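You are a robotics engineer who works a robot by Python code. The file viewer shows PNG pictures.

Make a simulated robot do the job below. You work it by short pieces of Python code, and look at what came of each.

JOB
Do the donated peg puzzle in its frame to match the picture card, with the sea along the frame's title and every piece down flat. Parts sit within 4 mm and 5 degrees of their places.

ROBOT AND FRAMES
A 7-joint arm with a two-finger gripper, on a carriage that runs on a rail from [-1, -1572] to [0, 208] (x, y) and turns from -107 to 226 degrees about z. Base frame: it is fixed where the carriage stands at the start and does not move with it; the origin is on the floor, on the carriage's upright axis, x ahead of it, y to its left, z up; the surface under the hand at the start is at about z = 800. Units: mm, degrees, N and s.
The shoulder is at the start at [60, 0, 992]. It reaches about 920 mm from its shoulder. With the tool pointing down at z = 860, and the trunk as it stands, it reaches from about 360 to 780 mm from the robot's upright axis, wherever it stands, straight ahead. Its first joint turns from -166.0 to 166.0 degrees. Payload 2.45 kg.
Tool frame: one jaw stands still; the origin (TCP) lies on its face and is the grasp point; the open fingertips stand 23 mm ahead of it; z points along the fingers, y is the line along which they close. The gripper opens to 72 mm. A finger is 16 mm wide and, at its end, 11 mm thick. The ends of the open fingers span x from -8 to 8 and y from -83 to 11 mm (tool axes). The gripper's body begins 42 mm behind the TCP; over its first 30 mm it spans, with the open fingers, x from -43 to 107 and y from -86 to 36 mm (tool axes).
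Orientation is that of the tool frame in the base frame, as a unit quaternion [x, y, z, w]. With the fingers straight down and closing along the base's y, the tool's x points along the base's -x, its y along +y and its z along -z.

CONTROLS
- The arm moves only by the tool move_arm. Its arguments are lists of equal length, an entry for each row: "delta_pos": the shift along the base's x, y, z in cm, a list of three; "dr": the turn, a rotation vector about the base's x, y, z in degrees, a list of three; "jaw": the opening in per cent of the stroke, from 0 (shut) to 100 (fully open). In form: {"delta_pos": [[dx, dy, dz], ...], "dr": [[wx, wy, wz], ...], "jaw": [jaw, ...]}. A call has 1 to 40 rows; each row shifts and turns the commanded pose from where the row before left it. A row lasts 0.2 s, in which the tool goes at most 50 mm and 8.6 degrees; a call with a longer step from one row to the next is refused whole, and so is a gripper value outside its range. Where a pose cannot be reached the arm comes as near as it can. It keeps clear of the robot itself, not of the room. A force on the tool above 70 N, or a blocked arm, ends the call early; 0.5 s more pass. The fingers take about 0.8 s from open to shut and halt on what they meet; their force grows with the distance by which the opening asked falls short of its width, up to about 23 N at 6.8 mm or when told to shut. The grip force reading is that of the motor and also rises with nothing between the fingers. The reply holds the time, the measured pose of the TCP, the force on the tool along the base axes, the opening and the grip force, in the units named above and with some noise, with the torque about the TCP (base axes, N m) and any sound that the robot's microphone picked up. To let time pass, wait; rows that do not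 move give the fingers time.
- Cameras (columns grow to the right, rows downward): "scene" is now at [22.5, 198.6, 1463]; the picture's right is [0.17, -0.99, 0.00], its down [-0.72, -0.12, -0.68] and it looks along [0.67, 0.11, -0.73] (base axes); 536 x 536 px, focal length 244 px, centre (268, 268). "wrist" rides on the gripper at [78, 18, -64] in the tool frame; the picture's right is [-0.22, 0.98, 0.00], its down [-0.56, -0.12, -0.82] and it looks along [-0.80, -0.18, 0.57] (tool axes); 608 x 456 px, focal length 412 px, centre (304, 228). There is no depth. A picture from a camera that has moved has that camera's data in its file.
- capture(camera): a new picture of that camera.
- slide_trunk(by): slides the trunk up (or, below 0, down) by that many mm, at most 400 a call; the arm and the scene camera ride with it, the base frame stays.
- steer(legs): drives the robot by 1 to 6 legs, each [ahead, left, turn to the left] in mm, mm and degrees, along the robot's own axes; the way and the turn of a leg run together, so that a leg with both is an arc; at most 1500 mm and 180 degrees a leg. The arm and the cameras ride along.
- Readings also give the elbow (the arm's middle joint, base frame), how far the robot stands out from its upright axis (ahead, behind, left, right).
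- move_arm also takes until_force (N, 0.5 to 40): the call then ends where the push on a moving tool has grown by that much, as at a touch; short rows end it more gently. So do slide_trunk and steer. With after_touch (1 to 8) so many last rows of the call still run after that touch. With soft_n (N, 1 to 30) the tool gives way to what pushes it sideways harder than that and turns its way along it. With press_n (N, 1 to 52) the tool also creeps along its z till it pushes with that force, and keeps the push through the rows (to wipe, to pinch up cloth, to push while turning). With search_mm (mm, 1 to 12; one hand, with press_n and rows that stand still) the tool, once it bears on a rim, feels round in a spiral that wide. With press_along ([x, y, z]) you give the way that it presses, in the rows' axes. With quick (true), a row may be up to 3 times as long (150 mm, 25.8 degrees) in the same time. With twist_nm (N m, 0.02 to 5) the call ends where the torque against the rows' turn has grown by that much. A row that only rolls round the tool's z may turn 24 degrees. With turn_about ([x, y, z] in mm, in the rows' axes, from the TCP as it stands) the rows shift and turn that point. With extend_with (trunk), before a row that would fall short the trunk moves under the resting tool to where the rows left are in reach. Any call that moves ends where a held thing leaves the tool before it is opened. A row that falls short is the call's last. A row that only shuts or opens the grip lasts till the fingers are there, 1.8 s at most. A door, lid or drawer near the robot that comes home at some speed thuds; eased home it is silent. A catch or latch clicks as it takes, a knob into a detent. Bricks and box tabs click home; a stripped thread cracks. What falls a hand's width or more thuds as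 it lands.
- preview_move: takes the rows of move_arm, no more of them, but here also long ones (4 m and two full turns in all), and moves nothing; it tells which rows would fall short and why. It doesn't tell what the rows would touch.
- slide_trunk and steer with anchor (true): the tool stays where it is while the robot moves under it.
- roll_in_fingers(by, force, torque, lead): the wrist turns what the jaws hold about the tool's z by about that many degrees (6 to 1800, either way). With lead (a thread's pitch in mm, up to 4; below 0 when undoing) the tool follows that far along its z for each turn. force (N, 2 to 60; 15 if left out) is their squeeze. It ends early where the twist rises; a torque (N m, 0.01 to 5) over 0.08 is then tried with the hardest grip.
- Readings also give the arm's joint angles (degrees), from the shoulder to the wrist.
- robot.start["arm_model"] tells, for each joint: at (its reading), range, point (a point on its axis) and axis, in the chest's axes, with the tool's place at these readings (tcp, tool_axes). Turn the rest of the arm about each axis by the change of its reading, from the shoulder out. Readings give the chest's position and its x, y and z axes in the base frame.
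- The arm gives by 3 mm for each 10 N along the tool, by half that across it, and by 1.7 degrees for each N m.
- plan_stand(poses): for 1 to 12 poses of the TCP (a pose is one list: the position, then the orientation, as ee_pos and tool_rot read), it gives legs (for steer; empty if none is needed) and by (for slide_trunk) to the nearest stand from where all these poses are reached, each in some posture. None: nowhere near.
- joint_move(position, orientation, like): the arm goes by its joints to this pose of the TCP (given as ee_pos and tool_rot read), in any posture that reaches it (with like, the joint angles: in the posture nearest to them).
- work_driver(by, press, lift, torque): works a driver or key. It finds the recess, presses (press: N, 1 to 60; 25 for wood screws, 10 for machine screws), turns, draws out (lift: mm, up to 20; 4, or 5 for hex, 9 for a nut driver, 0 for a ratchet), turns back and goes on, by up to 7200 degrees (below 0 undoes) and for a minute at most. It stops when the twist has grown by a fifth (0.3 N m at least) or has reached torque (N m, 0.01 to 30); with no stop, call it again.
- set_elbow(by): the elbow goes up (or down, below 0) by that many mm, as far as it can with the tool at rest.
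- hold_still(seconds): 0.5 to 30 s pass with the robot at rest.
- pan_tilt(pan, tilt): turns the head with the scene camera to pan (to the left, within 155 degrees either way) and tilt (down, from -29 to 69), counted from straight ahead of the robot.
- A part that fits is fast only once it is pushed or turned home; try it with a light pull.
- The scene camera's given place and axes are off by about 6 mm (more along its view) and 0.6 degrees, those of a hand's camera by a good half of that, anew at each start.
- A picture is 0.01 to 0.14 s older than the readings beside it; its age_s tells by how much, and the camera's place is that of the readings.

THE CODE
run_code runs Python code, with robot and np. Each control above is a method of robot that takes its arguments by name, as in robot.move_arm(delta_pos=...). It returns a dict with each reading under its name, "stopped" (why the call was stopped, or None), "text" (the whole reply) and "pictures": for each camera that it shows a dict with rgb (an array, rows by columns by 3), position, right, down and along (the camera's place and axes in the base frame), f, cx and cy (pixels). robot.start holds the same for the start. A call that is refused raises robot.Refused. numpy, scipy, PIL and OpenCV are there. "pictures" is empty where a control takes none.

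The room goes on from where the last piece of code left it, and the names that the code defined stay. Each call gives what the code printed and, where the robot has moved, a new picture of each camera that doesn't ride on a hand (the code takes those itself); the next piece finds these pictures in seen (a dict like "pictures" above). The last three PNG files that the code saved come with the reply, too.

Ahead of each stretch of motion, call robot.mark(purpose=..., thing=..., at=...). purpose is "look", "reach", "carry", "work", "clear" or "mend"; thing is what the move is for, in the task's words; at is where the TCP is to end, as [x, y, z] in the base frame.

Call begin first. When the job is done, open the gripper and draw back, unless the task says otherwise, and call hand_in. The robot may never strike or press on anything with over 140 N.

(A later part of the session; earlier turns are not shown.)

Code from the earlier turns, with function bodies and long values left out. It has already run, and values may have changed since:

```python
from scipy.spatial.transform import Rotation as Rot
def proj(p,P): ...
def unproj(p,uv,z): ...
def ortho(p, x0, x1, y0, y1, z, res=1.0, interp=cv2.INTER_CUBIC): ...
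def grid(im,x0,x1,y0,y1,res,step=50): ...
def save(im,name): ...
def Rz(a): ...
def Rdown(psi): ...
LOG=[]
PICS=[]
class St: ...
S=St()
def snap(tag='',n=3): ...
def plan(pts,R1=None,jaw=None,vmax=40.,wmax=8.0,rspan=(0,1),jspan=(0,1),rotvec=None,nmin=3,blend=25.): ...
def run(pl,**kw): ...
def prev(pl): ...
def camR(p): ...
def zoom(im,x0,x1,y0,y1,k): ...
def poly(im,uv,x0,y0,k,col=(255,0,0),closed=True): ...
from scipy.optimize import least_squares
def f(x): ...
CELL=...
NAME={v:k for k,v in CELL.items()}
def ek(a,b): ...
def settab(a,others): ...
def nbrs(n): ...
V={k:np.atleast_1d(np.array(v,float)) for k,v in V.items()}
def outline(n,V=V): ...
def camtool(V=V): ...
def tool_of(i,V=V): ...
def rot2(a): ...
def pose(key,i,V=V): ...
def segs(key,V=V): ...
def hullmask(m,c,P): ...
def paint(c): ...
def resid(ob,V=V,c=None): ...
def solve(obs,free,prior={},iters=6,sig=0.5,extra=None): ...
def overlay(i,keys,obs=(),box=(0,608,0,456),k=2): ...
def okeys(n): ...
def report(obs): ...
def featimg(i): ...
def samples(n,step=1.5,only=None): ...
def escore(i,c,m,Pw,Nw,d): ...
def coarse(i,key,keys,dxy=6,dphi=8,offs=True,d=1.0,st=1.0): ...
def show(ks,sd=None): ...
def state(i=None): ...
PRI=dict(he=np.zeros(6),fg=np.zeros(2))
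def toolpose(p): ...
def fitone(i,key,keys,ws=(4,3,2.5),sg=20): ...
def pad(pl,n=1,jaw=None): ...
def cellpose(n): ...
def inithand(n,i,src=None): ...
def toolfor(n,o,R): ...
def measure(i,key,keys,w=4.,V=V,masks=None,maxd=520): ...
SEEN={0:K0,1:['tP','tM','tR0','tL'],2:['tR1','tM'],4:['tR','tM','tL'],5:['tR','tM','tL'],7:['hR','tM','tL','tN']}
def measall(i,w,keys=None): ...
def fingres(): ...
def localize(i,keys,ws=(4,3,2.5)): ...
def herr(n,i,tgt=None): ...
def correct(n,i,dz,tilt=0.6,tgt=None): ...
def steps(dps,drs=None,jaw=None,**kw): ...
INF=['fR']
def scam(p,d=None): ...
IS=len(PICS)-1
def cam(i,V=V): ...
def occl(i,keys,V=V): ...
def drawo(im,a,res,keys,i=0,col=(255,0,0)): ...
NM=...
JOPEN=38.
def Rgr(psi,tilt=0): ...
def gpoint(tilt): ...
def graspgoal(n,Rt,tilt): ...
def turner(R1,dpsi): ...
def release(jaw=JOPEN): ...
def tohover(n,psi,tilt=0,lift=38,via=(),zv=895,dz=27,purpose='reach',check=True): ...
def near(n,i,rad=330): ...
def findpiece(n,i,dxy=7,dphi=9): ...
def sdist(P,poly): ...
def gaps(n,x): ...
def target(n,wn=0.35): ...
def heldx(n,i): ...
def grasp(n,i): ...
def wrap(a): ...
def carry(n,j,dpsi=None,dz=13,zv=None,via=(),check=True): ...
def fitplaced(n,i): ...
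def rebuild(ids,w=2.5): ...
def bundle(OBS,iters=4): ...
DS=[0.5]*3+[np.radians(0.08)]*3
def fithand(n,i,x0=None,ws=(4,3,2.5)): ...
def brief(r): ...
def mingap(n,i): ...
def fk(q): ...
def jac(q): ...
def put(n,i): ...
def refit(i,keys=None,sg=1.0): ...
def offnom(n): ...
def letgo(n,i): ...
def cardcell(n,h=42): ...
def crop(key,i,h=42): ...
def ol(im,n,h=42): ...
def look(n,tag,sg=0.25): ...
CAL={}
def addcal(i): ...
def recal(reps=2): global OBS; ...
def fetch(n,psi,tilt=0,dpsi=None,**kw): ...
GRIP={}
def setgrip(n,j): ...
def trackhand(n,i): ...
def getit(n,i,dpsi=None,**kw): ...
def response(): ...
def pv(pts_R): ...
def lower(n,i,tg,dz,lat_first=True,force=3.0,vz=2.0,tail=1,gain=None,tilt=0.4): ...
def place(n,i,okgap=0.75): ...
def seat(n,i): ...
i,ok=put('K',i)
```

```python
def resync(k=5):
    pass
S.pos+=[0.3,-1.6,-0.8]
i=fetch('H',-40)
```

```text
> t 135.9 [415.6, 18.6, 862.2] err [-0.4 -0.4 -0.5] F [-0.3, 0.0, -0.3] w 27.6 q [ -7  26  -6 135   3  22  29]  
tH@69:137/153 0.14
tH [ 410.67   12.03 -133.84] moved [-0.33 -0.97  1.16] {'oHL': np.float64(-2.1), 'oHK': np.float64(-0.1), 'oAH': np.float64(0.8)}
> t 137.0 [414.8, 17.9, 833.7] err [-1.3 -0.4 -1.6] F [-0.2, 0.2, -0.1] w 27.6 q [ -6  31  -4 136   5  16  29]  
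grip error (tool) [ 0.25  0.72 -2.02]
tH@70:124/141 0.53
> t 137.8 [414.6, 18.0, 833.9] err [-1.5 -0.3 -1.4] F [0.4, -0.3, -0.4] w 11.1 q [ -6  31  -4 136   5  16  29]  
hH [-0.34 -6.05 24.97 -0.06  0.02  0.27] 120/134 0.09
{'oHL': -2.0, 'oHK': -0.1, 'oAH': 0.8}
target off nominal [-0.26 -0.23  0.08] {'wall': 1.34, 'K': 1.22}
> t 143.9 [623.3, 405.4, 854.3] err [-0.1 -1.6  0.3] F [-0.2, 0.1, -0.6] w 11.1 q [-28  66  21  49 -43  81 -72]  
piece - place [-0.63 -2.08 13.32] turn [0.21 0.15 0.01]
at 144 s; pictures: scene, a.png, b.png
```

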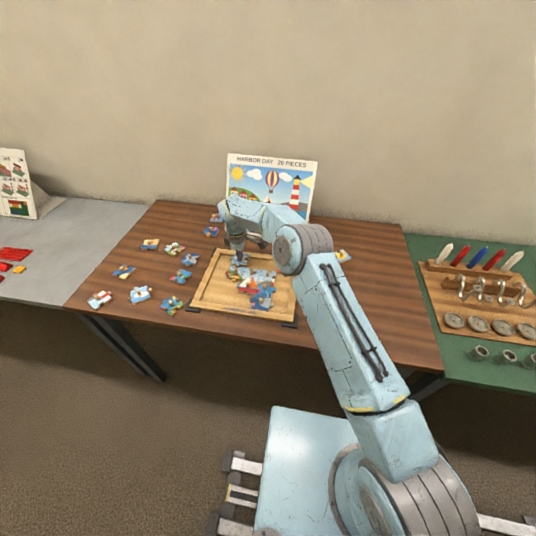

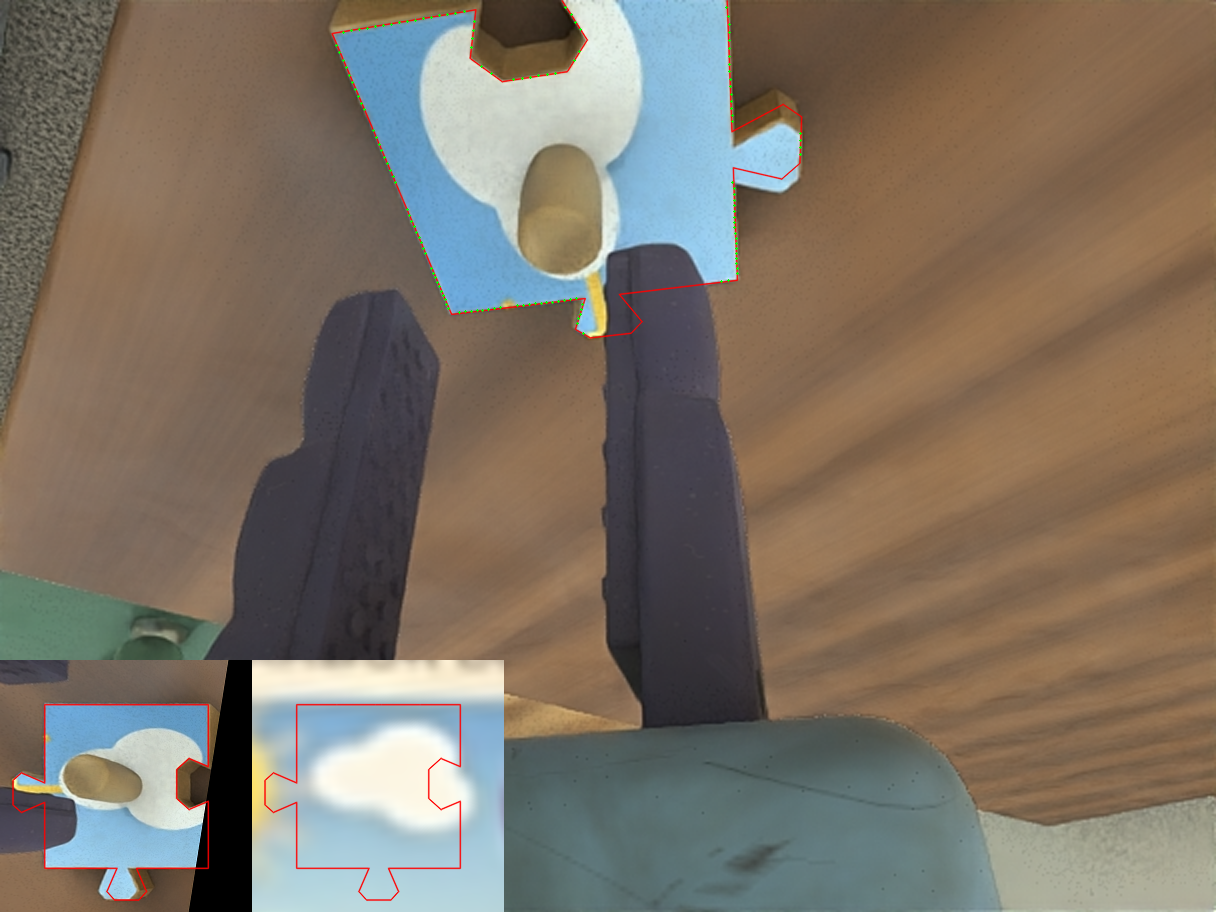

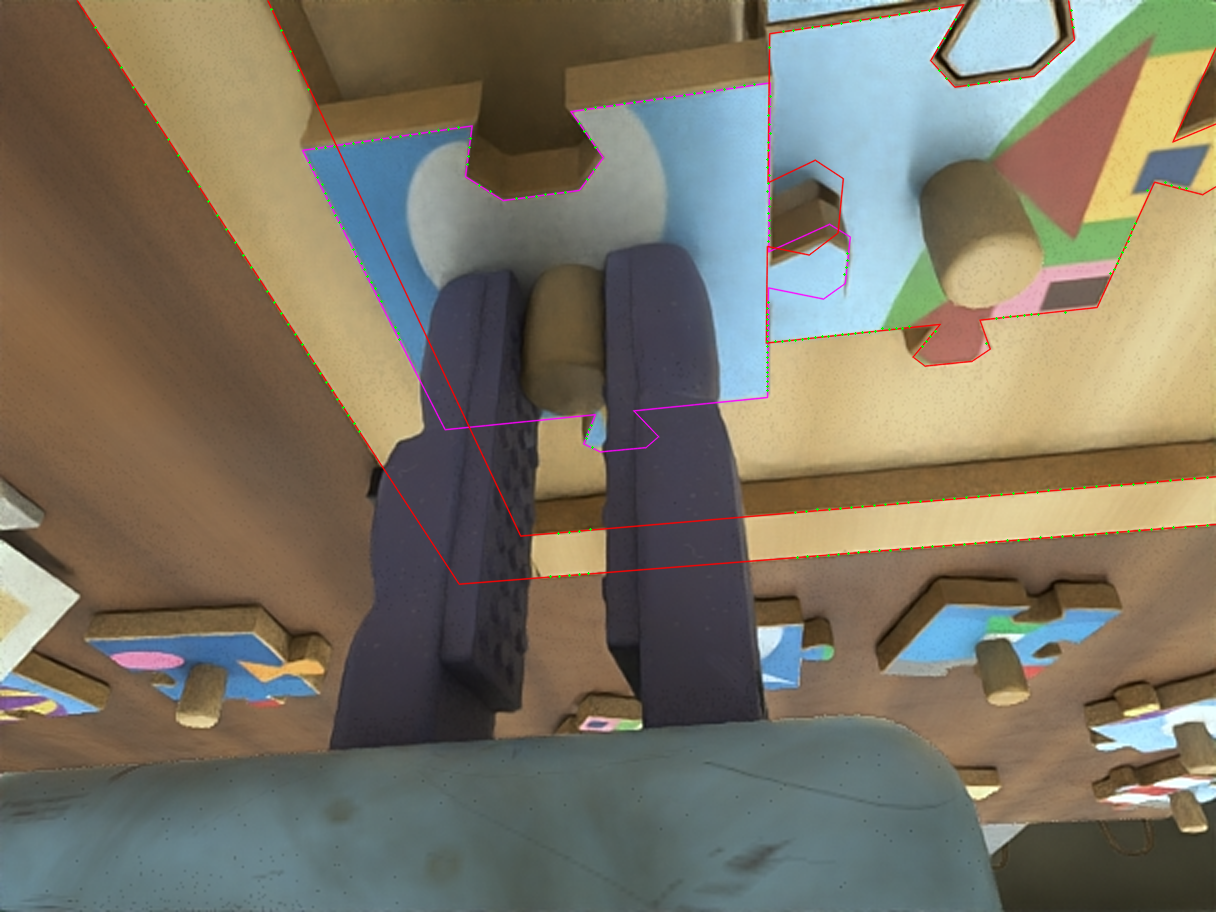

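```python
def tabcount(ob,n):
    return {ek(n,b):int(np.isin(ob['si'],[7*k+1,7*k+2,7*k+4,7*k+5]).sum()) for k,b in enumerate(nbrs(n)) if b}
V['oHK'][:]=3.0
for w in (4,3,2.5):
    ob=measure(69,'tH',['tH'],w); solve([ob],{'tH':5,'oHK':2,'oAH':1,'d69':[1e-7,1e-7,0.6,1e-7,1e-7,1e-7]})
print(V['oHK'],V['oAH'],tabcount(ob,'H')); report([ob])
V['hH']=GRIP['hH'][0].copy(); ob=fithand('H',71); print(V['oHK'],tabcount(ob,'H')); setgrip('H',71)
# an offset counts as known only if its tab was really seen
OKNOWN={'JR','RS','PS','PQ','OP','JP','AQ','KQ','QT','OT','NO','FO','IT','BT','BN','EN','DK','IK','HK','AH','HL'}
def letgo(n,i):
    V['f'+n]=heldx(n,i)
    robot.mark(purpose='clear',thing=NM[n],at=(S.pos+[0,0,40]).tolist())
    release(); snap(n+'_rel'); j=len(PICS)-1; fitplaced(n,j); INF.append('f'+n); obs,_=refit(j,None,0.5); PICS[j]['obs']=obs
    print(' '.join('%s%s'%(k[1],offnom(k[1]).round(1)) for k in INF))
    E=np.array([p['ee']-p['cmd'][0] for p in PICS[-6:-2]]); S.pos[:2]+=E.mean(0)[:2]
    return j
def getit(n,i,dpsi=None,**kw):
    c0=tabcount(measure(i,'t'+n,['t'+n],2.5),n)
    j=grasp(n,i); setgrip(n,j); c1=tabcount(measure(j,'h'+n,['h'+n],2.5),n)
    print({x:(float(round(V['o'+x][0],1)),c0[x],c1[x],x in OKNOWN) for x in c0}); OKNOWN.update(x for x in c0 if max(c0[x],c1[x])>=6)
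    i=carry(n,j,dpsi,dz=14,**kw); herr(n,i)
    save(overlay(i,SEEN[i]+['fr'],PICS[i]['obs']),'b.png'); return i
trackhand('H',i); refit(i,None,0.25)
if abs(V['oHK'][0]-3)<1.2: i,ok=put('H',i)
```

```text
[2.8] [0.84] {'HL': 6, 'HK': 12, 'AH': 12}
tH@69:152/154 0.15
hH [-0.34 -6.04 24.98 -0.1  -0.01  0.27] 135/135 0.10
[2.8] {'HL': 5, 'HK': 12, 'AH': 12}
target off nominal [-0.4  -0.05  0.05] {'wall': 1.5, 'K': 1.34}
piece - place [-0.39 -1.99 13.46] turn [ 0.09  0.07 -0.05]
{'wall': 1.91, 'K': 0.02}
> t 144.8 [624.4, 407.3, 852.0] err [ 0.7 -1.3 -0.1] F [-0.2, -0.7, 0.6] w 11.1 q [-28  66  21  48 -44  81 -72]  
target off nominal [-0.41 -0.03  0.02] {'wall': 1.52, 'K': 1.4}
piece - place [ 0.44 -0.69 10.72] turn [ 0.02  0.05 -0.02]
{'wall': 1.08, 'K': 0.82}
> t 146.2 [622.5, 407.9, 845.9] err [-0.9 -1.3 -1. ] F [0.1, 0.7, -0.5] w 11.1 q [-28  67  21  49 -43  80 -71]  
piece - place [-0.43  0.6   6.14] turn [ 0.02  0.07 -0.08]
{'wall': 1.93, 'K': 1.07}
> t 147.4 [623.4, 407.3, 843.2] err [-0.  -1.5  0.5] F [-0.8, 0.0, -0.9] w 11.1 q [-28  67  21  49 -43  80 -71]  
piece - place [0.21 0.28 2.21] turn [-0.03  0.04  0.02]
> t 148.8 [624.3, 407.8, 840.9] err [ 1.  -0.8  2. ] F [0.2, -0.3, -0.6] w 11.1 q [-28  67  21  49 -43  80 -71] stopped in row 4: the force on the tool  
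piece - place [0.59 0.08 0.25] turn [-0.06  0.04  0.04]
> t 149.3 [624.3, 407.8, 840.9] err [ 1.  -0.8  0. ] F [-0.3, -0.3, -0.1] w 27.1 q [-28  67  21  49 -43  80 -71]  
fH@77:141/143 0.15 fK@77:136/162 0.12 fr@77:151/153 0.19
H lies off nominal by [0.77 0.11 0.17] shift at release (tool) [-0.17 -0.78 -0.01] {'wall': 0.27, 'K': 0.84}
R[-0.4 -0.4 -0.3] P[-0.1 -0.7 -0.3] Q[-0.3 -0.5  0.1] O[ 0.2 -0.5 -0.1] T[-0.2 -0.7 -0.1] N[-0.1  0.7  0.4] K[-0.7  0.3 -0. ] H[0.8 0.1 0.2]
at 149 s; pictures: scene, c.png
```

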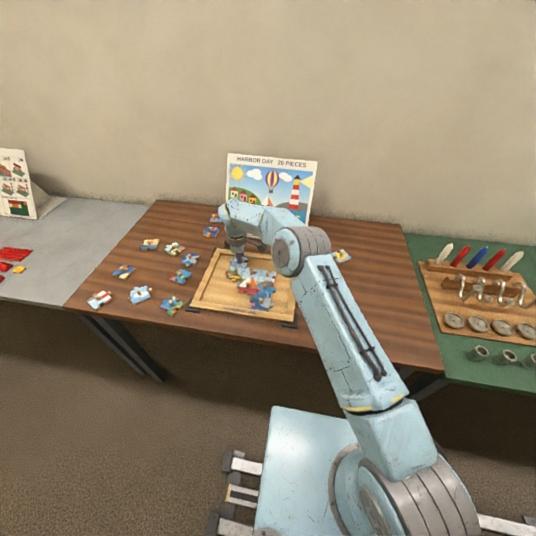

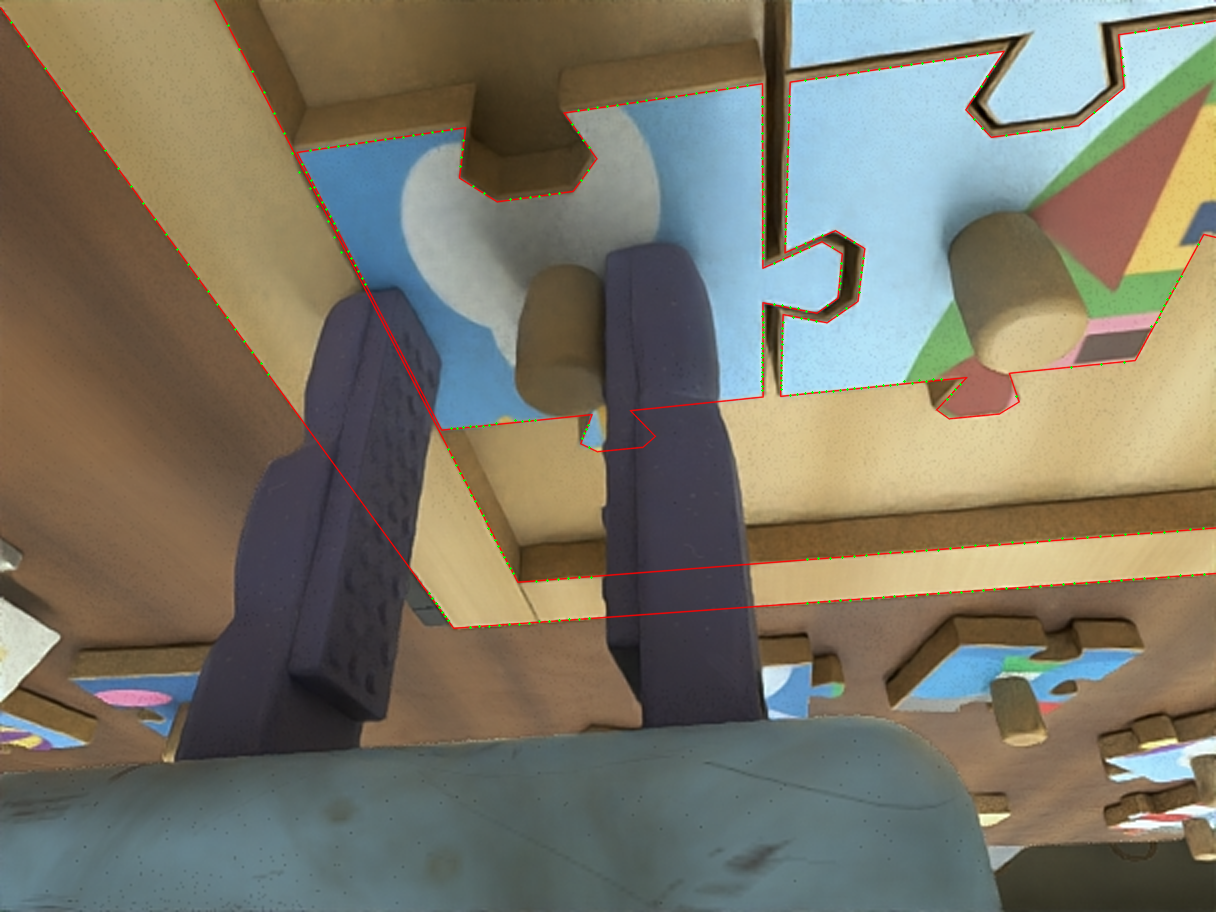

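```python
def tri(obs):
    A=np.zeros((3,3)); b=np.zeros(3)
    for i,uv in obs:
        c=cam(i); d=c['along']+(uv[0]-c['cx'])/c['f']*c['right']+(uv[1]-c['cy'])/c['f']*c['down']; d/=np.linalg.norm(d)
        M=np.eye(3)-np.outer(d,d); A+=M; b+=M@c['position']
    P=np.linalg.solve(A,b); return P,[ (proj(cam(i),P)-uv).round(1) for i,uv in obs]
h=lambda u,v:(u/2-0.25,v/2-0.25)
BL=tri([(22,h(195,697)),(72,h(78,596)),(77,h(60,637)),(26,h(182,741))]); print(BL)
BR=tri([(0,h(1000,447)),(7,h(788,601)),(11,h(793,647)),(41,h(835,716))][:3]); print(BR)
BL,BR=BL[0],BR[0]
z9=lambda u,v:(195+u/9-0.5,145+v/9-0.5)
def f(x):
    e=(BL-BR)/np.linalg.norm(BL-BR); nrm=np.cross(e,[0,0,1]); up=np.cos(x[0])*np.array([0,0,1])+np.sin(x[0])*nrm
    return np.r_[proj(cam(IS),BL+x[1]*up)-z9(294,75),proj(cam(IS),BR+x[1]*up)-z9(1108,153)]
o=least_squares(f,[0.2,300]); print(np.degrees(o.x[0]),o.x[1],o.fun,proj(cam(IS),BL)-z9(268,778),proj(cam(IS),BR)-z9(990,885))
e=(BL-BR)/np.linalg.norm(BL-BR); nrm=np.cross(e,[0,0,1]); CUP=np.cos(o.x[0])*np.array([0,0,1])+np.sin(o.x[0])*nrm; CH=o.x[1]; print(BL+CH*CUP,BR+CH*CUP)
a=(730,930,490,660)
save(np.hstack([grid(drawo(ortho(cam(x),*a,809.3,0.3),a,0.3,['tA','tB']),*a,0.3,20) for x in (22,72,77)]),'a.png')
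save(np.hstack([zoom(PICS[x]['rgb'],0,200,230,390,4) for x in (22,72)]),'b.png')
```

```text
(array([784.34, 507.37, 813.14]), [array([-1.8,  1.9]), array([ 1.7, -0.5]), array([-0.3,  0.5]), array([ 0.8, -1.8])])
(array([781.27, 180.52, 806.53]), [array([-0. , -0.1]), array([-0.1,  0.6]), array([ 0.2, -0.5])])
26.068291068010577 298.2288811698207 [-0.04 -0.26 -1.73  0.01] [1.42 0.66] [-0.05 -0.45]
[ 915.37  506.14 1081.03] [ 912.29  179.28 1074.42]
at 149 s; pictures: a.png, b.png
```

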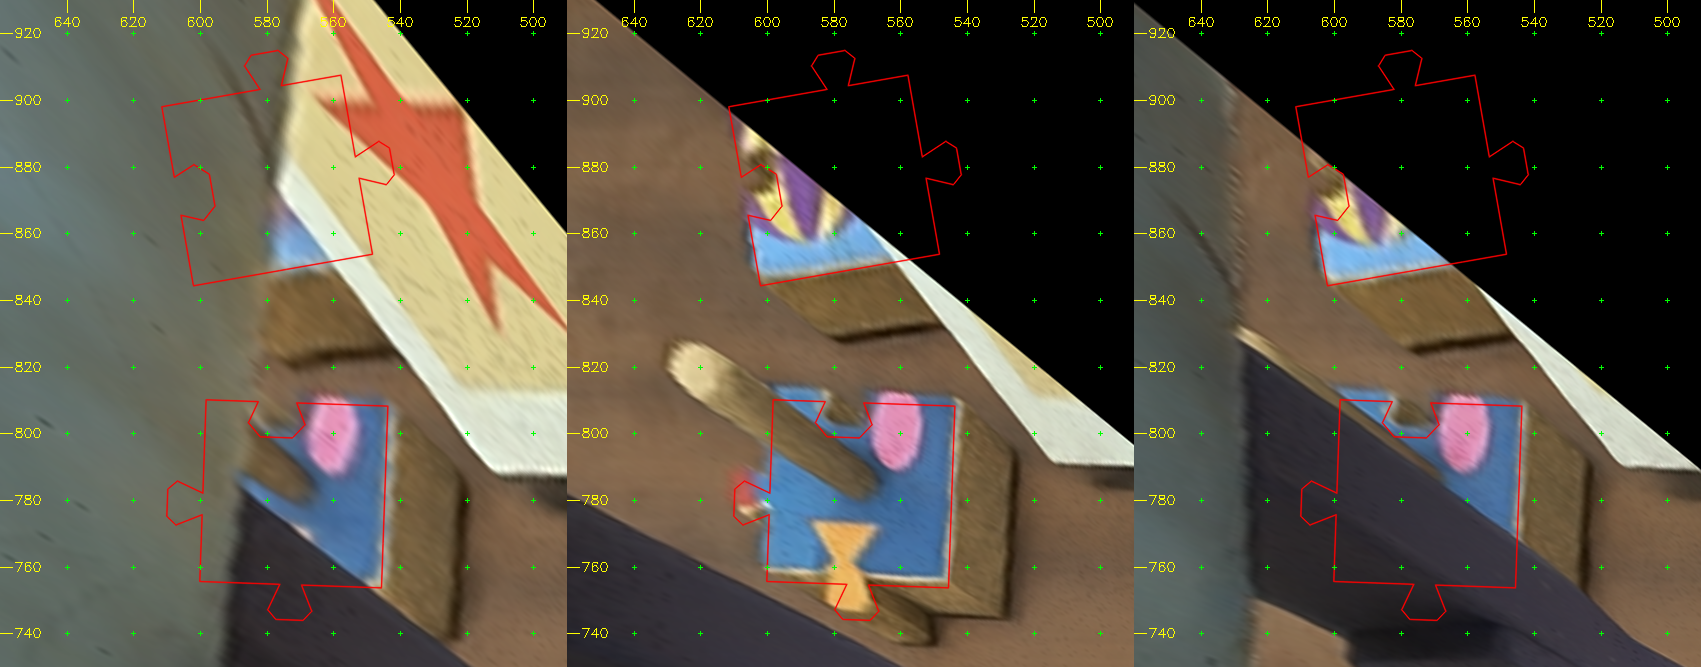

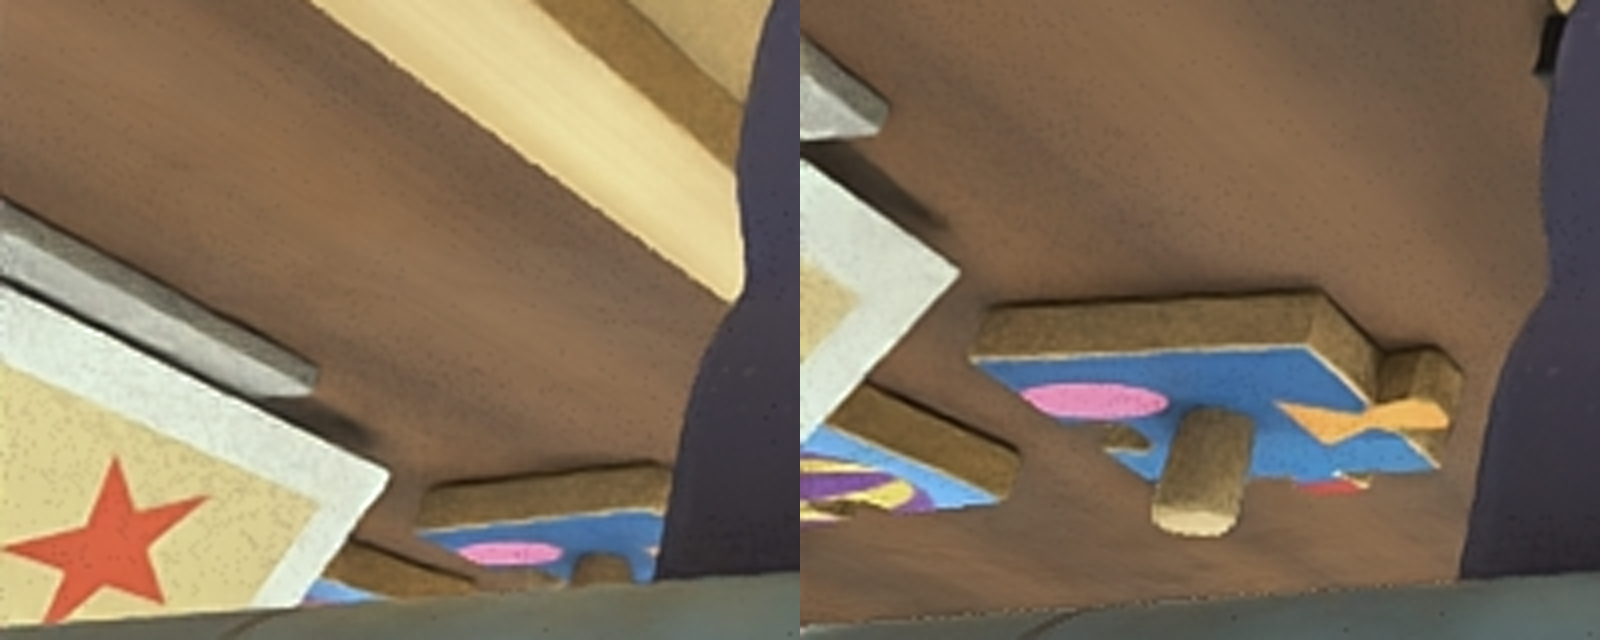

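```python
BL=np.array([786.5,510.,809.]); V['tA'][:]=(877,581,190); V['tB'][:]=(785,573,88)
i=fetch('M',85)
```

```text
> t 152.0 [585.9, 95.9, 860.7] err [ 0.  1. -2.] F [0.5, -0.1, 0.1] w 27.1 q [  4  44  21  98 -34  50 -70]  
tM@78:148/154 0.21
tM [593.86  95.01 145.87] moved [ 0.23  0.77 -0.01] {'oDM': np.float64(5.0), 'oCM': np.float64(-1.5), 'oIM': np.float64(3.4)}
> t 153.1 [586.7, 95.2, 835.6] err [ 0.5  0.6 -0.7] F [0.7, 0.7, -0.2] w 27.1 q [  3  46  20  99 -34  46 -68]  
grip error (tool) [ 0.07 -0.02 -0.17]
tM@79:130/136 0.47
> t 153.9 [586.8, 95.2, 835.7] err [ 0.6  0.6 -0.6] F [0.7, -0.1, 0.6] w 11.7 q [  3  46  20  99 -34  46 -68]  
hM [-0.39 -6.23 26.24  0.22 -0.33  0.04] 129/135 0.17
{'DM': (4.9, 8, 8, False), 'CM': (-1.6, 12, 12, False), 'IM': (3.3, 12, 5, False)}
target off nominal [-0.   -0.31 -0.  ] {'wall': 1.56}
> t 160.4 [522.1, 468.7, 854.8] err [-0.4  1.5 -0.5] F [-0.9, 0.4, 0.2] w 11.7 q [-53  58 -16  65  -3  69  78]  
fQ@81:52/54 0.15 fT@81:51/58 0.09 fK@81:96/101 0.17 fH@81:177/179 0.19 fr@81:317/337 0.18 hM@81:127/136 0.37
piece - place [-0.21  0.62 13.12] turn [0.1  0.13 0.1 ]
at 160 s; pictures: scene, a.png, b.png
```

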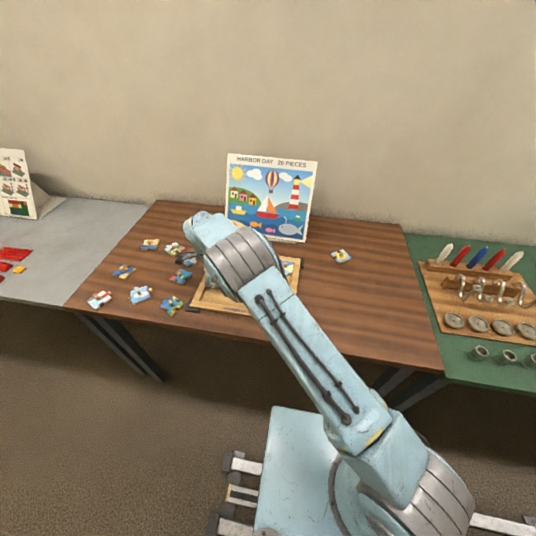

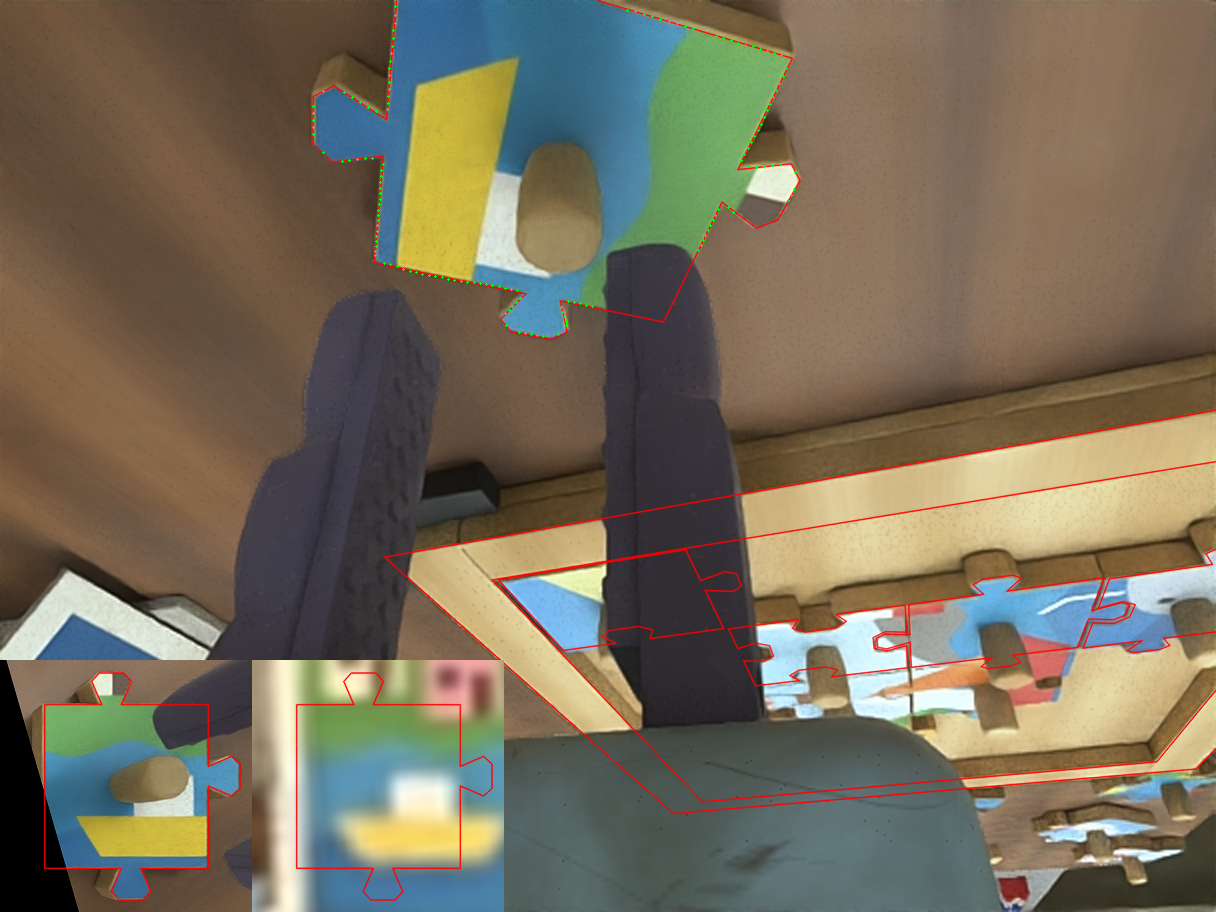

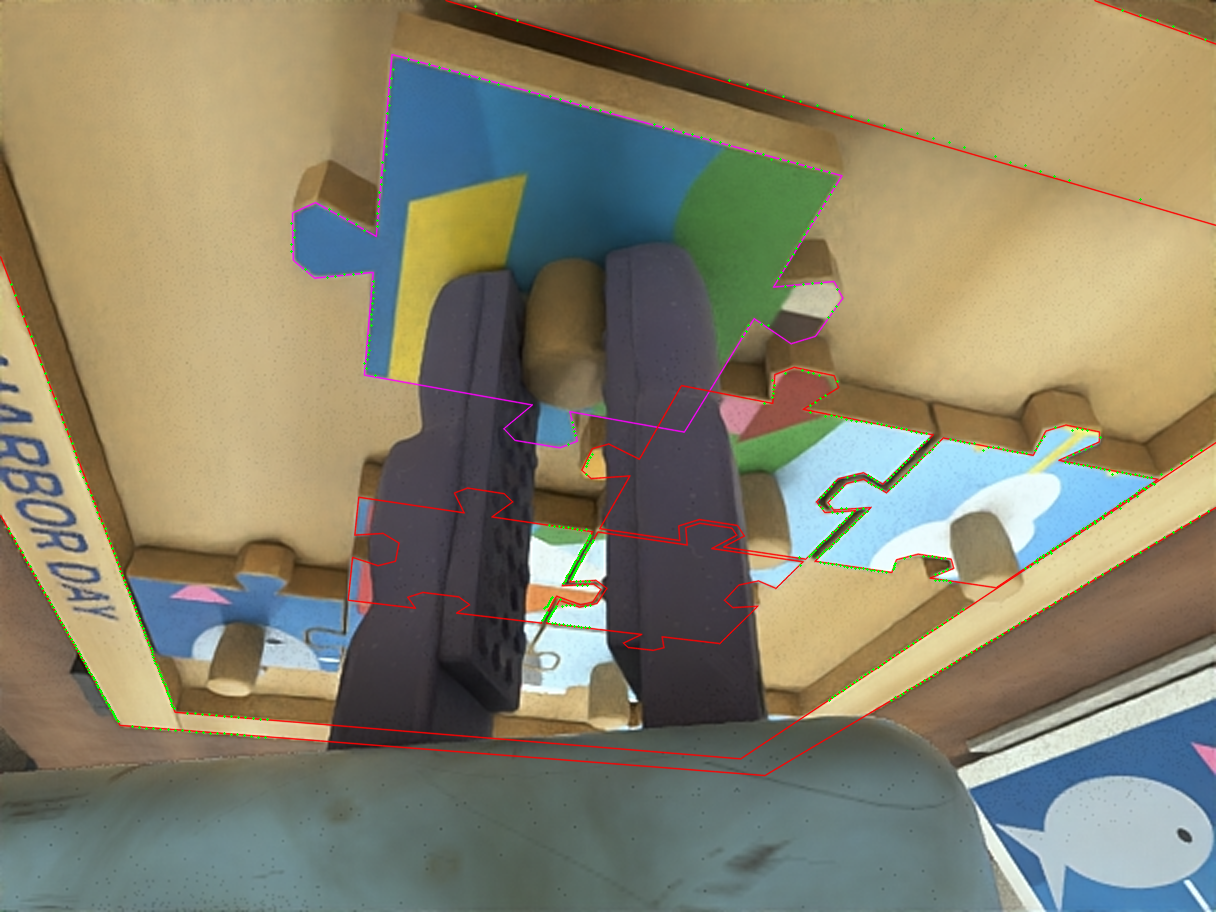

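```python
def gaps(n,x):
    q,_=outline(n); P=np.r_[q,samples(n,3.)[0][:,:2]]@rot2(x[2])[:2,:2].T+x[:2]; out={}
    o,R=pose('fr',0); L=(P-o[:2])@R[:2,:2]; g=np.minimum(V['fd'][0]-np.abs(L[:,0]),V['fd'][1]-np.abs(L[:,1]))
    if g.min()<5: out['wall']=g
    r,c=CELL[n]
    for b in nbrs(n)+[NAME.get((r+a,c+d)) for a in(-1,1) for d in(-1,1)]:
        if b and 'f'+b in INF:
            v=V['f'+b]; g=sdist(P,outline(b)[0]@rot2(v[2])[:2,:2].T+v[:2])
            if b in nbrs(n) or g.min()<1.2: out[b]=g
    return out
i,ok=put('M',i)
```

```text
target off nominal [-0.   -0.31 -0.  ] {'wall': 1.56}
piece - place [-0.2   0.93 13.12] turn [0.1  0.13 0.1 ]
{'wall': 0.59}
> t 161.3 [521.3, 468.0, 852.3] err [-1.4  1.6 -1.4] F [-0.3, 0.0, -0.1] w 11.7 q [-53  58 -16  65  -3  68  78]  
fQ@82:53/54 0.15 fT@82:50/58 0.11 fK@82:97/101 0.17 fH@82:177/180 0.20 fr@82:311/331 0.15 hM@82:127/136 0.37
target off nominal [-0.   -0.31 -0.  ] {'wall': 1.56}
piece - place [-0.18  0.19 11.45] turn [0.11 0.09 0.06]
{'wall': 1.34}
> t 162.7 [522.1, 468.4, 846.4] err [-0.7  2.1 -1.4] F [0.8, 1.0, -0.2] w 11.7 q [-53  59 -16  65  -2  68  78]  
in-hand change [-0.27  0.05  0.31 -0.14 -0.08  0.11] res 0.29 126
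piece - place [ 0.03 -0.02  5.06] turn [ 0.03 -0.04  0.11]
{'wall': 1.52}
> t 163.9 [524.3, 467.0, 843.4] err [ 1.   0.  -1.3] F [0.1, -0.5, 0.3] w 11.7 q [-53  59 -16  65  -2  68  78]  
piece - place [ 0.55 -0.51  2.72] turn [0.05 0.02 0.11]
> t 165.5 [522.2, 467.1, 842.1] err [-0.8 -0.1  1.7] F [0.2, -0.3, 0.3] w 11.7 q [-53  59 -16  65  -2  67  78] stopped in row 6: the force on the tool  
piece - place [-0.17 -0.03  0.2 ] turn [0.07 0.01 0.06]
> t 166.1 [522.1, 467.2, 842.1] err [-0.9 -0.   0. ] F [-0.7, 0.8, -0.4] w 27.4 q [-53  59 -16  65  -2  67  79]  
fM@86:131/139 0.29 fQ@86:48/50 0.09 fT@86:87/104 0.20 fK@86:96/100 0.18 fH@86:177/179 0.21 fr@86:227/248 0.15
M lies off nominal by [-0.3  -0.09 -0.03] shift at release (tool) [-0.14 -0.74 -0.  ] {'wall': 1.32}
R[-0.4 -0.4 -0.3] P[-0.1 -0.7 -0.3] Q[-0.4 -0.9  0. ] O[ 0.2 -0.5 -0.1] T[-0.4 -1.1 -0.1] N[-0.1  0.7  0.4] K[-0.3 -1.1  0.1] H[ 1.  -1.3  0.2] M[-0.4 -0.1 -0. ]
at 166 s; pictures: scene, c.png
```

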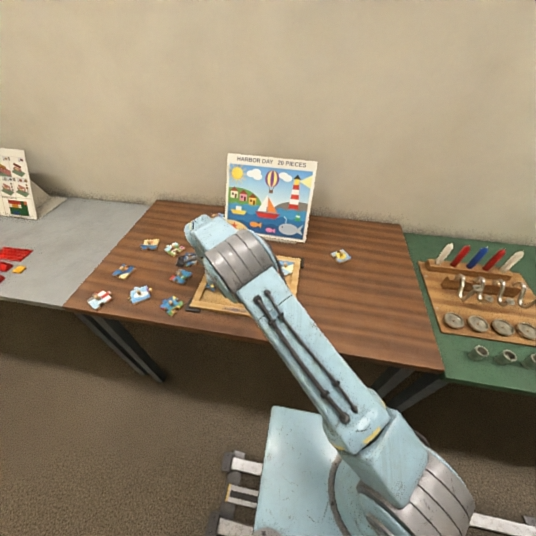

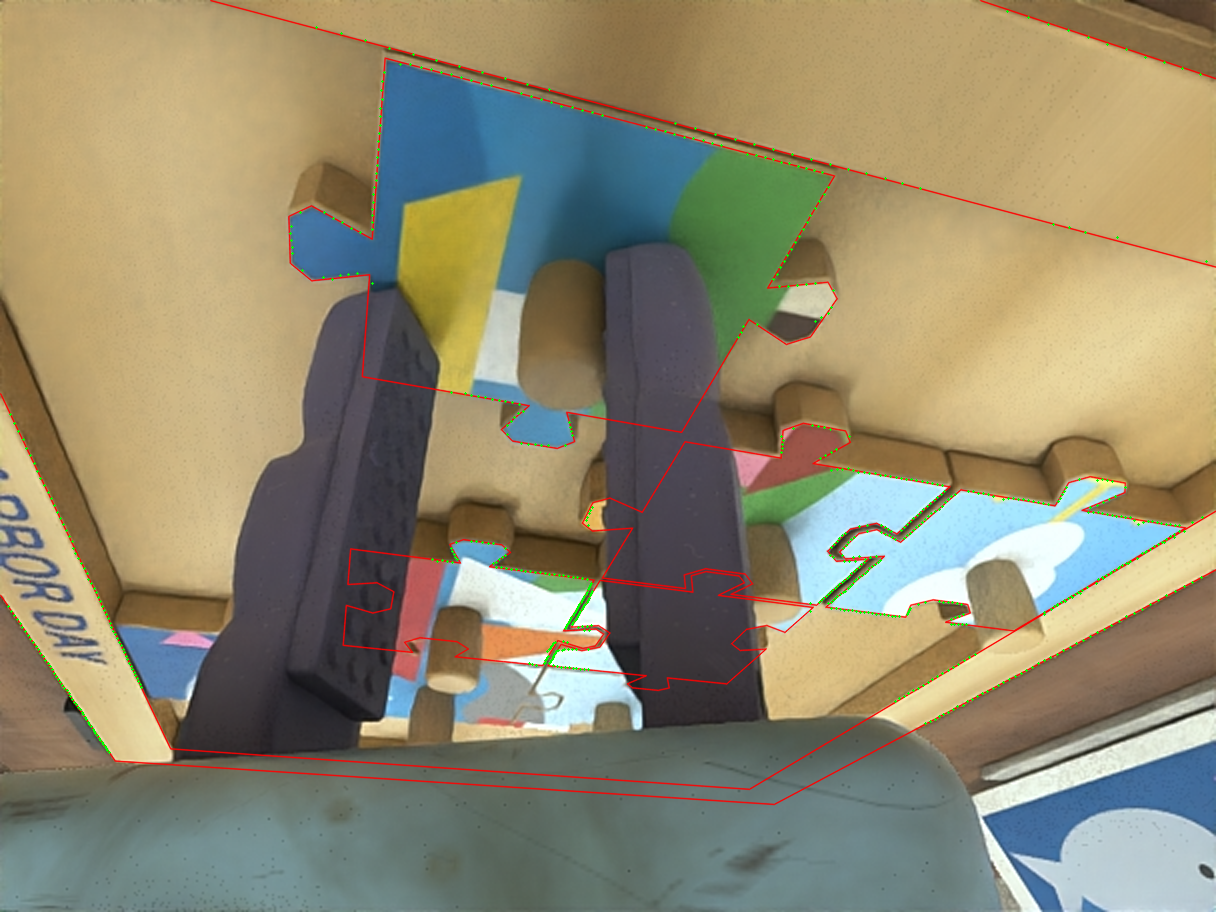

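```python
tags={p['tag']:k for k,p in enumerate(PICS)}
order='RPQOTNKHM'
groups=[]
for a_,b_ in zip(order[:-1],order[1:]):
    ia=tags[a_+'_rel']; ib=[k for k,p in enumerate(PICS) if p['tag']==b_+'_above']; groups.append((a_,[ia]+ib))
groups[-1][1].append(tags['M_rel'])
for k in list(CAL):
    if k not in (0,1,2,4,5,7,12): CAL.pop(k)
for a_,ids in groups:
    placed=order[:order.index(a_)+1]
    for n in placed: V['f%sg%s'%(n,a_)]=V['f'+n].copy()
    for k in ids:
        if k in (30,): continue
        ks=[]
        for key in SEEN[k]:
            if key[0]=='f': ks.append(key[:2]+'g'+a_ if key[1] in placed else key)
            elif key[0]=='h': ks.append(key)
        CAL[k]=ks
def bundle(OBS,iters=4):
    free={}; pri=dict(PRI)
    for o in OBS:
        k=o['key']; free['d%d'%o['i']]=DS; pri['d%d'%o['i']]=np.zeros(6)
        if k!='fr':
            free[k]=20 if k[0]=='t' else 1.5
            if k[0]=='f': pri[k]=np.r_[cellpose(k[1])[0][:2],0]
            free.update({x:0.5 for x in okeys(k[1])})
    free.update(a=2,tab=1,soc=1,zt=10,fr=10,fd=[5,5,3,1e-7],he=[3,3,3]+[0.006]*3,fg=0.7,dzp=2)
    return solve(OBS,free,pri,iters=iters,extra=fingres)
DS=[0.7]*3+[np.radians(0.08)]*3
V['hT']=GRIP['hT'][0].copy()
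for w in (6,4,2.5):
    OBS=[o for i_ in CAL for o in measall(i_,w,CAL[i_]) if o['key'][0]!='h' and len(o['si'])>25]; sd=bundle(OBS,3)
show(['he','zt','dzp','a','tab','soc','fr','fd'],sd)
print(np.median([np.median(np.abs(resid(o))) for o in OBS]))
for a_,ids in groups: print(a_,' '.join('%s%s'%(n,(V['f%sg%s'%(n,a_)]-np.r_[cellpose(n)[0][:2],V['fr'][2]]).round(1)) for n in order if 'f%sg%s'%(n,a_) in sd))
```

```text
he [-0.2  -1.61  2.44  0.7   0.09 -0.02] [0.18 0.16 0.26 0.   0.   0.  ]
zt [809.87] [0.3]
dzp [0.25] [0.06]
a [27.23] [0.03]
tab [ 3.26  6.57  7.77  4.05 10.5 ] [0.05 0.25 0.58 0.78 0.03]
soc [ 5.83  8.5   6.34  4.87 10.52] [0.06 0.05 0.09 0.1  0.03]
fr [545.32 352.23  -0.11 815.56] [0.15 0.16 0.05 0.28]
fd [112.5  140.64  21.82   9.  ] [0.12 0.13 0.03 0.  ]
0.17175730029920155
R R[-0.6  0.6 -0.2]
P R[-0.7  0.5 -0.1] P[ 0.4 -0.1  0.1]
Q P[ 0.2 -0.8  0.2] Q[ 0.3 -1.3  0.2]
O P[-0.1 -0.2 -0.4] Q[ 0.4 -0.7 -0.1] O[0.1 0.4 0.1]
T R[-0.9  0.4 -0.1] P[-0.3 -0.3 -0.6] Q[ 0.3 -0.3 -0.9] O[-0.2 -0.2  0.1] T[-0.  -0.1 -0. ]
N R[-0.7 -0.1 -0.3] P[-0.4 -0.1 -0.3] Q[-0.  -0.2 -1. ] O[0.  0.  0.3] T[-0.3 -0.2 -0.2] N[0.  0.1 0.4]
K P[-0.6 -0.4 -0.3] Q[-0.8 -0.3  0. ] O[-0.2 -0.2 -0.1] T[-0.6 -0.5 -0.1] K[-0.7 -0.5 -0.2]
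H Q[-0.7 -0.   0.1] T[-0.5 -0.4 -0.1] K[-0.7 -0.5  0. ] H[ 0.6 -0.7  0.2]
at 166 s; pictures: none, as the robot has not moved
```

```python
for n,g_ in dict(R='N',N='N',P='K',O='K',Q='H',T='H',K='H',H='H').items(): V['f'+n]=V['f%sg%s'%(n,g_)].copy()
print(offnom('M'))
i=tohover('L',-95); ob,ok=findpiece('L',i)
im=overlay(i,SEEN[i]+['fr'],[ob]); im[-252:,:504]=np.hstack([ol(crop('tL',i),'L'),ol(cardcell('L'),'L')]); save(im,'a.png')
if ok:
    c0=tabcount(ob,'L'); j=grasp('L',i); setgrip('L',j); print(c0,tabcount(measure(j,'hL',['hL'],2.5),'L'),V['oDL'],V['oHL'])
    save(overlay(j,['hL'],[measure(j,'hL',['hL'],2.5)]),'b.png')
```

```text
[-0.53  0.29 -0.06]
> t 169.9 [735.3, 38.2, 863.9] err [ 0.8 -2.3  0.7] F [-0.9, -0.9, -0.1] w 27.4 q [-13  62 -23  58   1  76  66]  
tL@87:132/135 0.17
tL [ 726.94   39.19 -145.93] moved [ 0.16 -1.94  0.11] {'oDL': np.float64(5.6), 'oHL': np.float64(-2.0)}
> t 171.0 [734.1, 40.0, 835.9] err [ 0.3 -0.8  0.4] F [-0.2, -0.3, 0.3] w 27.4 q [-13  63 -22  59   3  72  67]  
grip error (tool) [ 0.86  1.11 -0.33]
tL@88:136/142 0.70
> t 171.8 [734.1, 40.1, 835.8] err [ 0.3 -0.7  0.3] F [0.1, -0.6, -0.2] w 11.4 q [-13  63 -22  59   3  72  67]  
hL [-0.   -5.82 26.3   0.04  0.02 -0.19] 135/142 0.14
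{'DL': 14, 'HL': 14} {'DL': 13, 'HL': 13} [5.59] [-1.97]
at 172 s; pictures: scene, a.png, b.png
```

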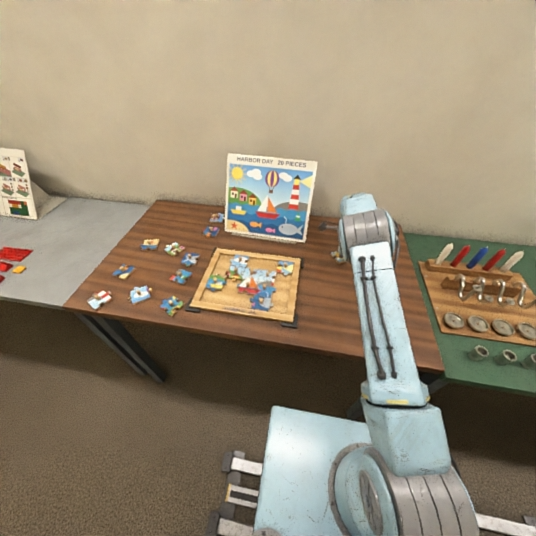

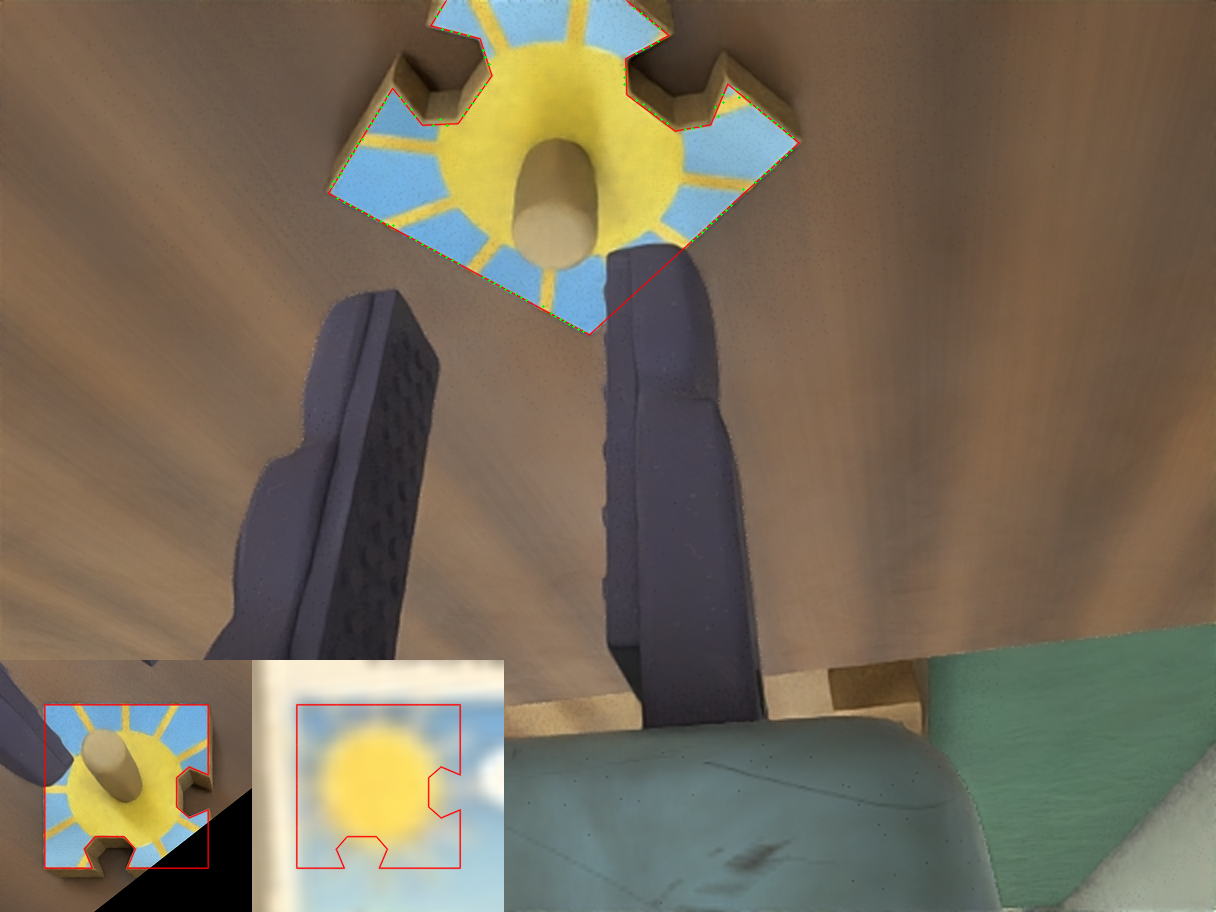

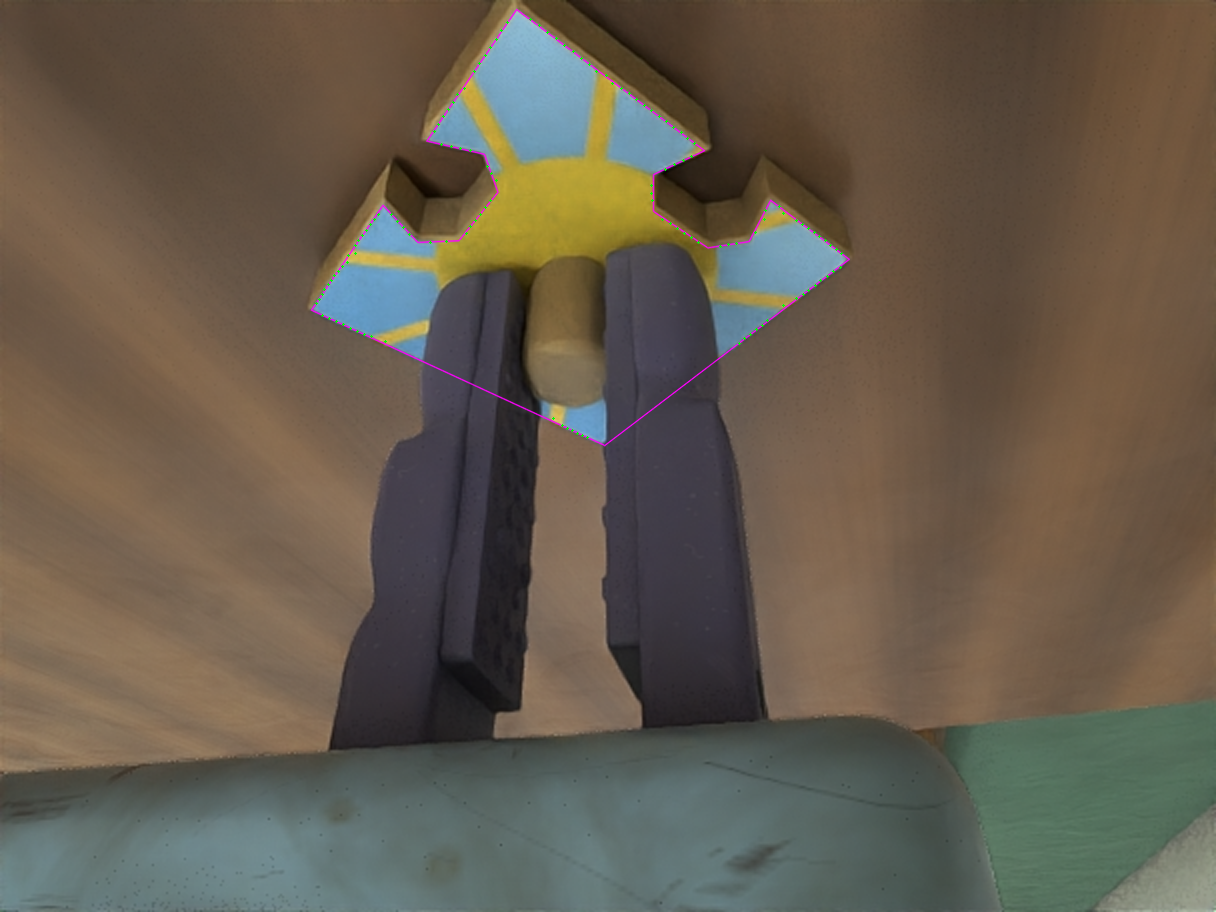

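```python
OKNOWN|={'DL','HL'}
o,R=cellpose('L')
robot.mark(purpose='carry',thing=NM['L'],at=(o+[0,0,26]).tolist())
pl=plan([S.pos+[0,0,60],[685,42,905]],turner(Rz(55)*S.R,55),rspan=(0.2,1),blend=25); r=run(pl); S.psi+=55
b0=np.array(r['robot x, y, heading'])
r=robot.steer(legs=[[0,209,0],[0,0,24]]); print(r['text']); b1=np.array(r['robot x, y, heading'])
dh=b1[2]-b0[2]; S.pos=np.r_[Rz(dh).apply(S.pos-np.r_[b0[:2],0])+np.r_[b1[:2],0]]; S.R=Rz(dh)*S.R; S.psi+=dh; S.last=r; LOG.append(r); brief(r)
snap('L_drove'); i=len(PICS)-1; trackhand('L',i); SEEN[i]=['hL']+near('L',i,330)
save(overlay(i,SEEN[i]+['fr']),'a.png')
```

```text
> t 174.4 [684.4, 41.4, 905.3] err [-0.6 -0.6  0.3] F [-0.8, -0.5, -0.2] w 11.4 q [ -9  49 -10  74  -9  68  20]  
time: 177.4
ee_pos: [609.1, 517.8, 905.1]
tool_rot: [0.142, 0.99, 0.005, 0.002]
force: [-0.9, -0.7, -0.4]
ft_torque: [-0.03, -0.02, 0.0]
gripper_width: 11.4
grip_force: 23.3
joint angles: [-8.9, 49.3, -9.7, 73.5, -9.5, 67.5, 19.4]
elbow: [338.2, 403.0, 1231.5]
trunk travel left (down, up): [-474.0, 116.0]
robot x, y, heading: [3.7, 204.7, 23.4]
stands out: [741.0, 911.0, 244.0, 1868.0]
chest position: [0.8, 205.1, 991.4]
chest axes: [[0.9157, 0.402, 0.0], [-0.402, 0.9157, 0.0], [0.0, 0.0, 1.0]]
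head pan, tilt: [9.6, 47.0]
> t 177.4 [609.1, 517.8, 905.1] err [-7.6  2.7  0.1] F [-0.9, -0.7, -0.4] w 11.4 q [ -9  49 -10  74 -10  68  19]
at 177 s; pictures: scene, a.png
```

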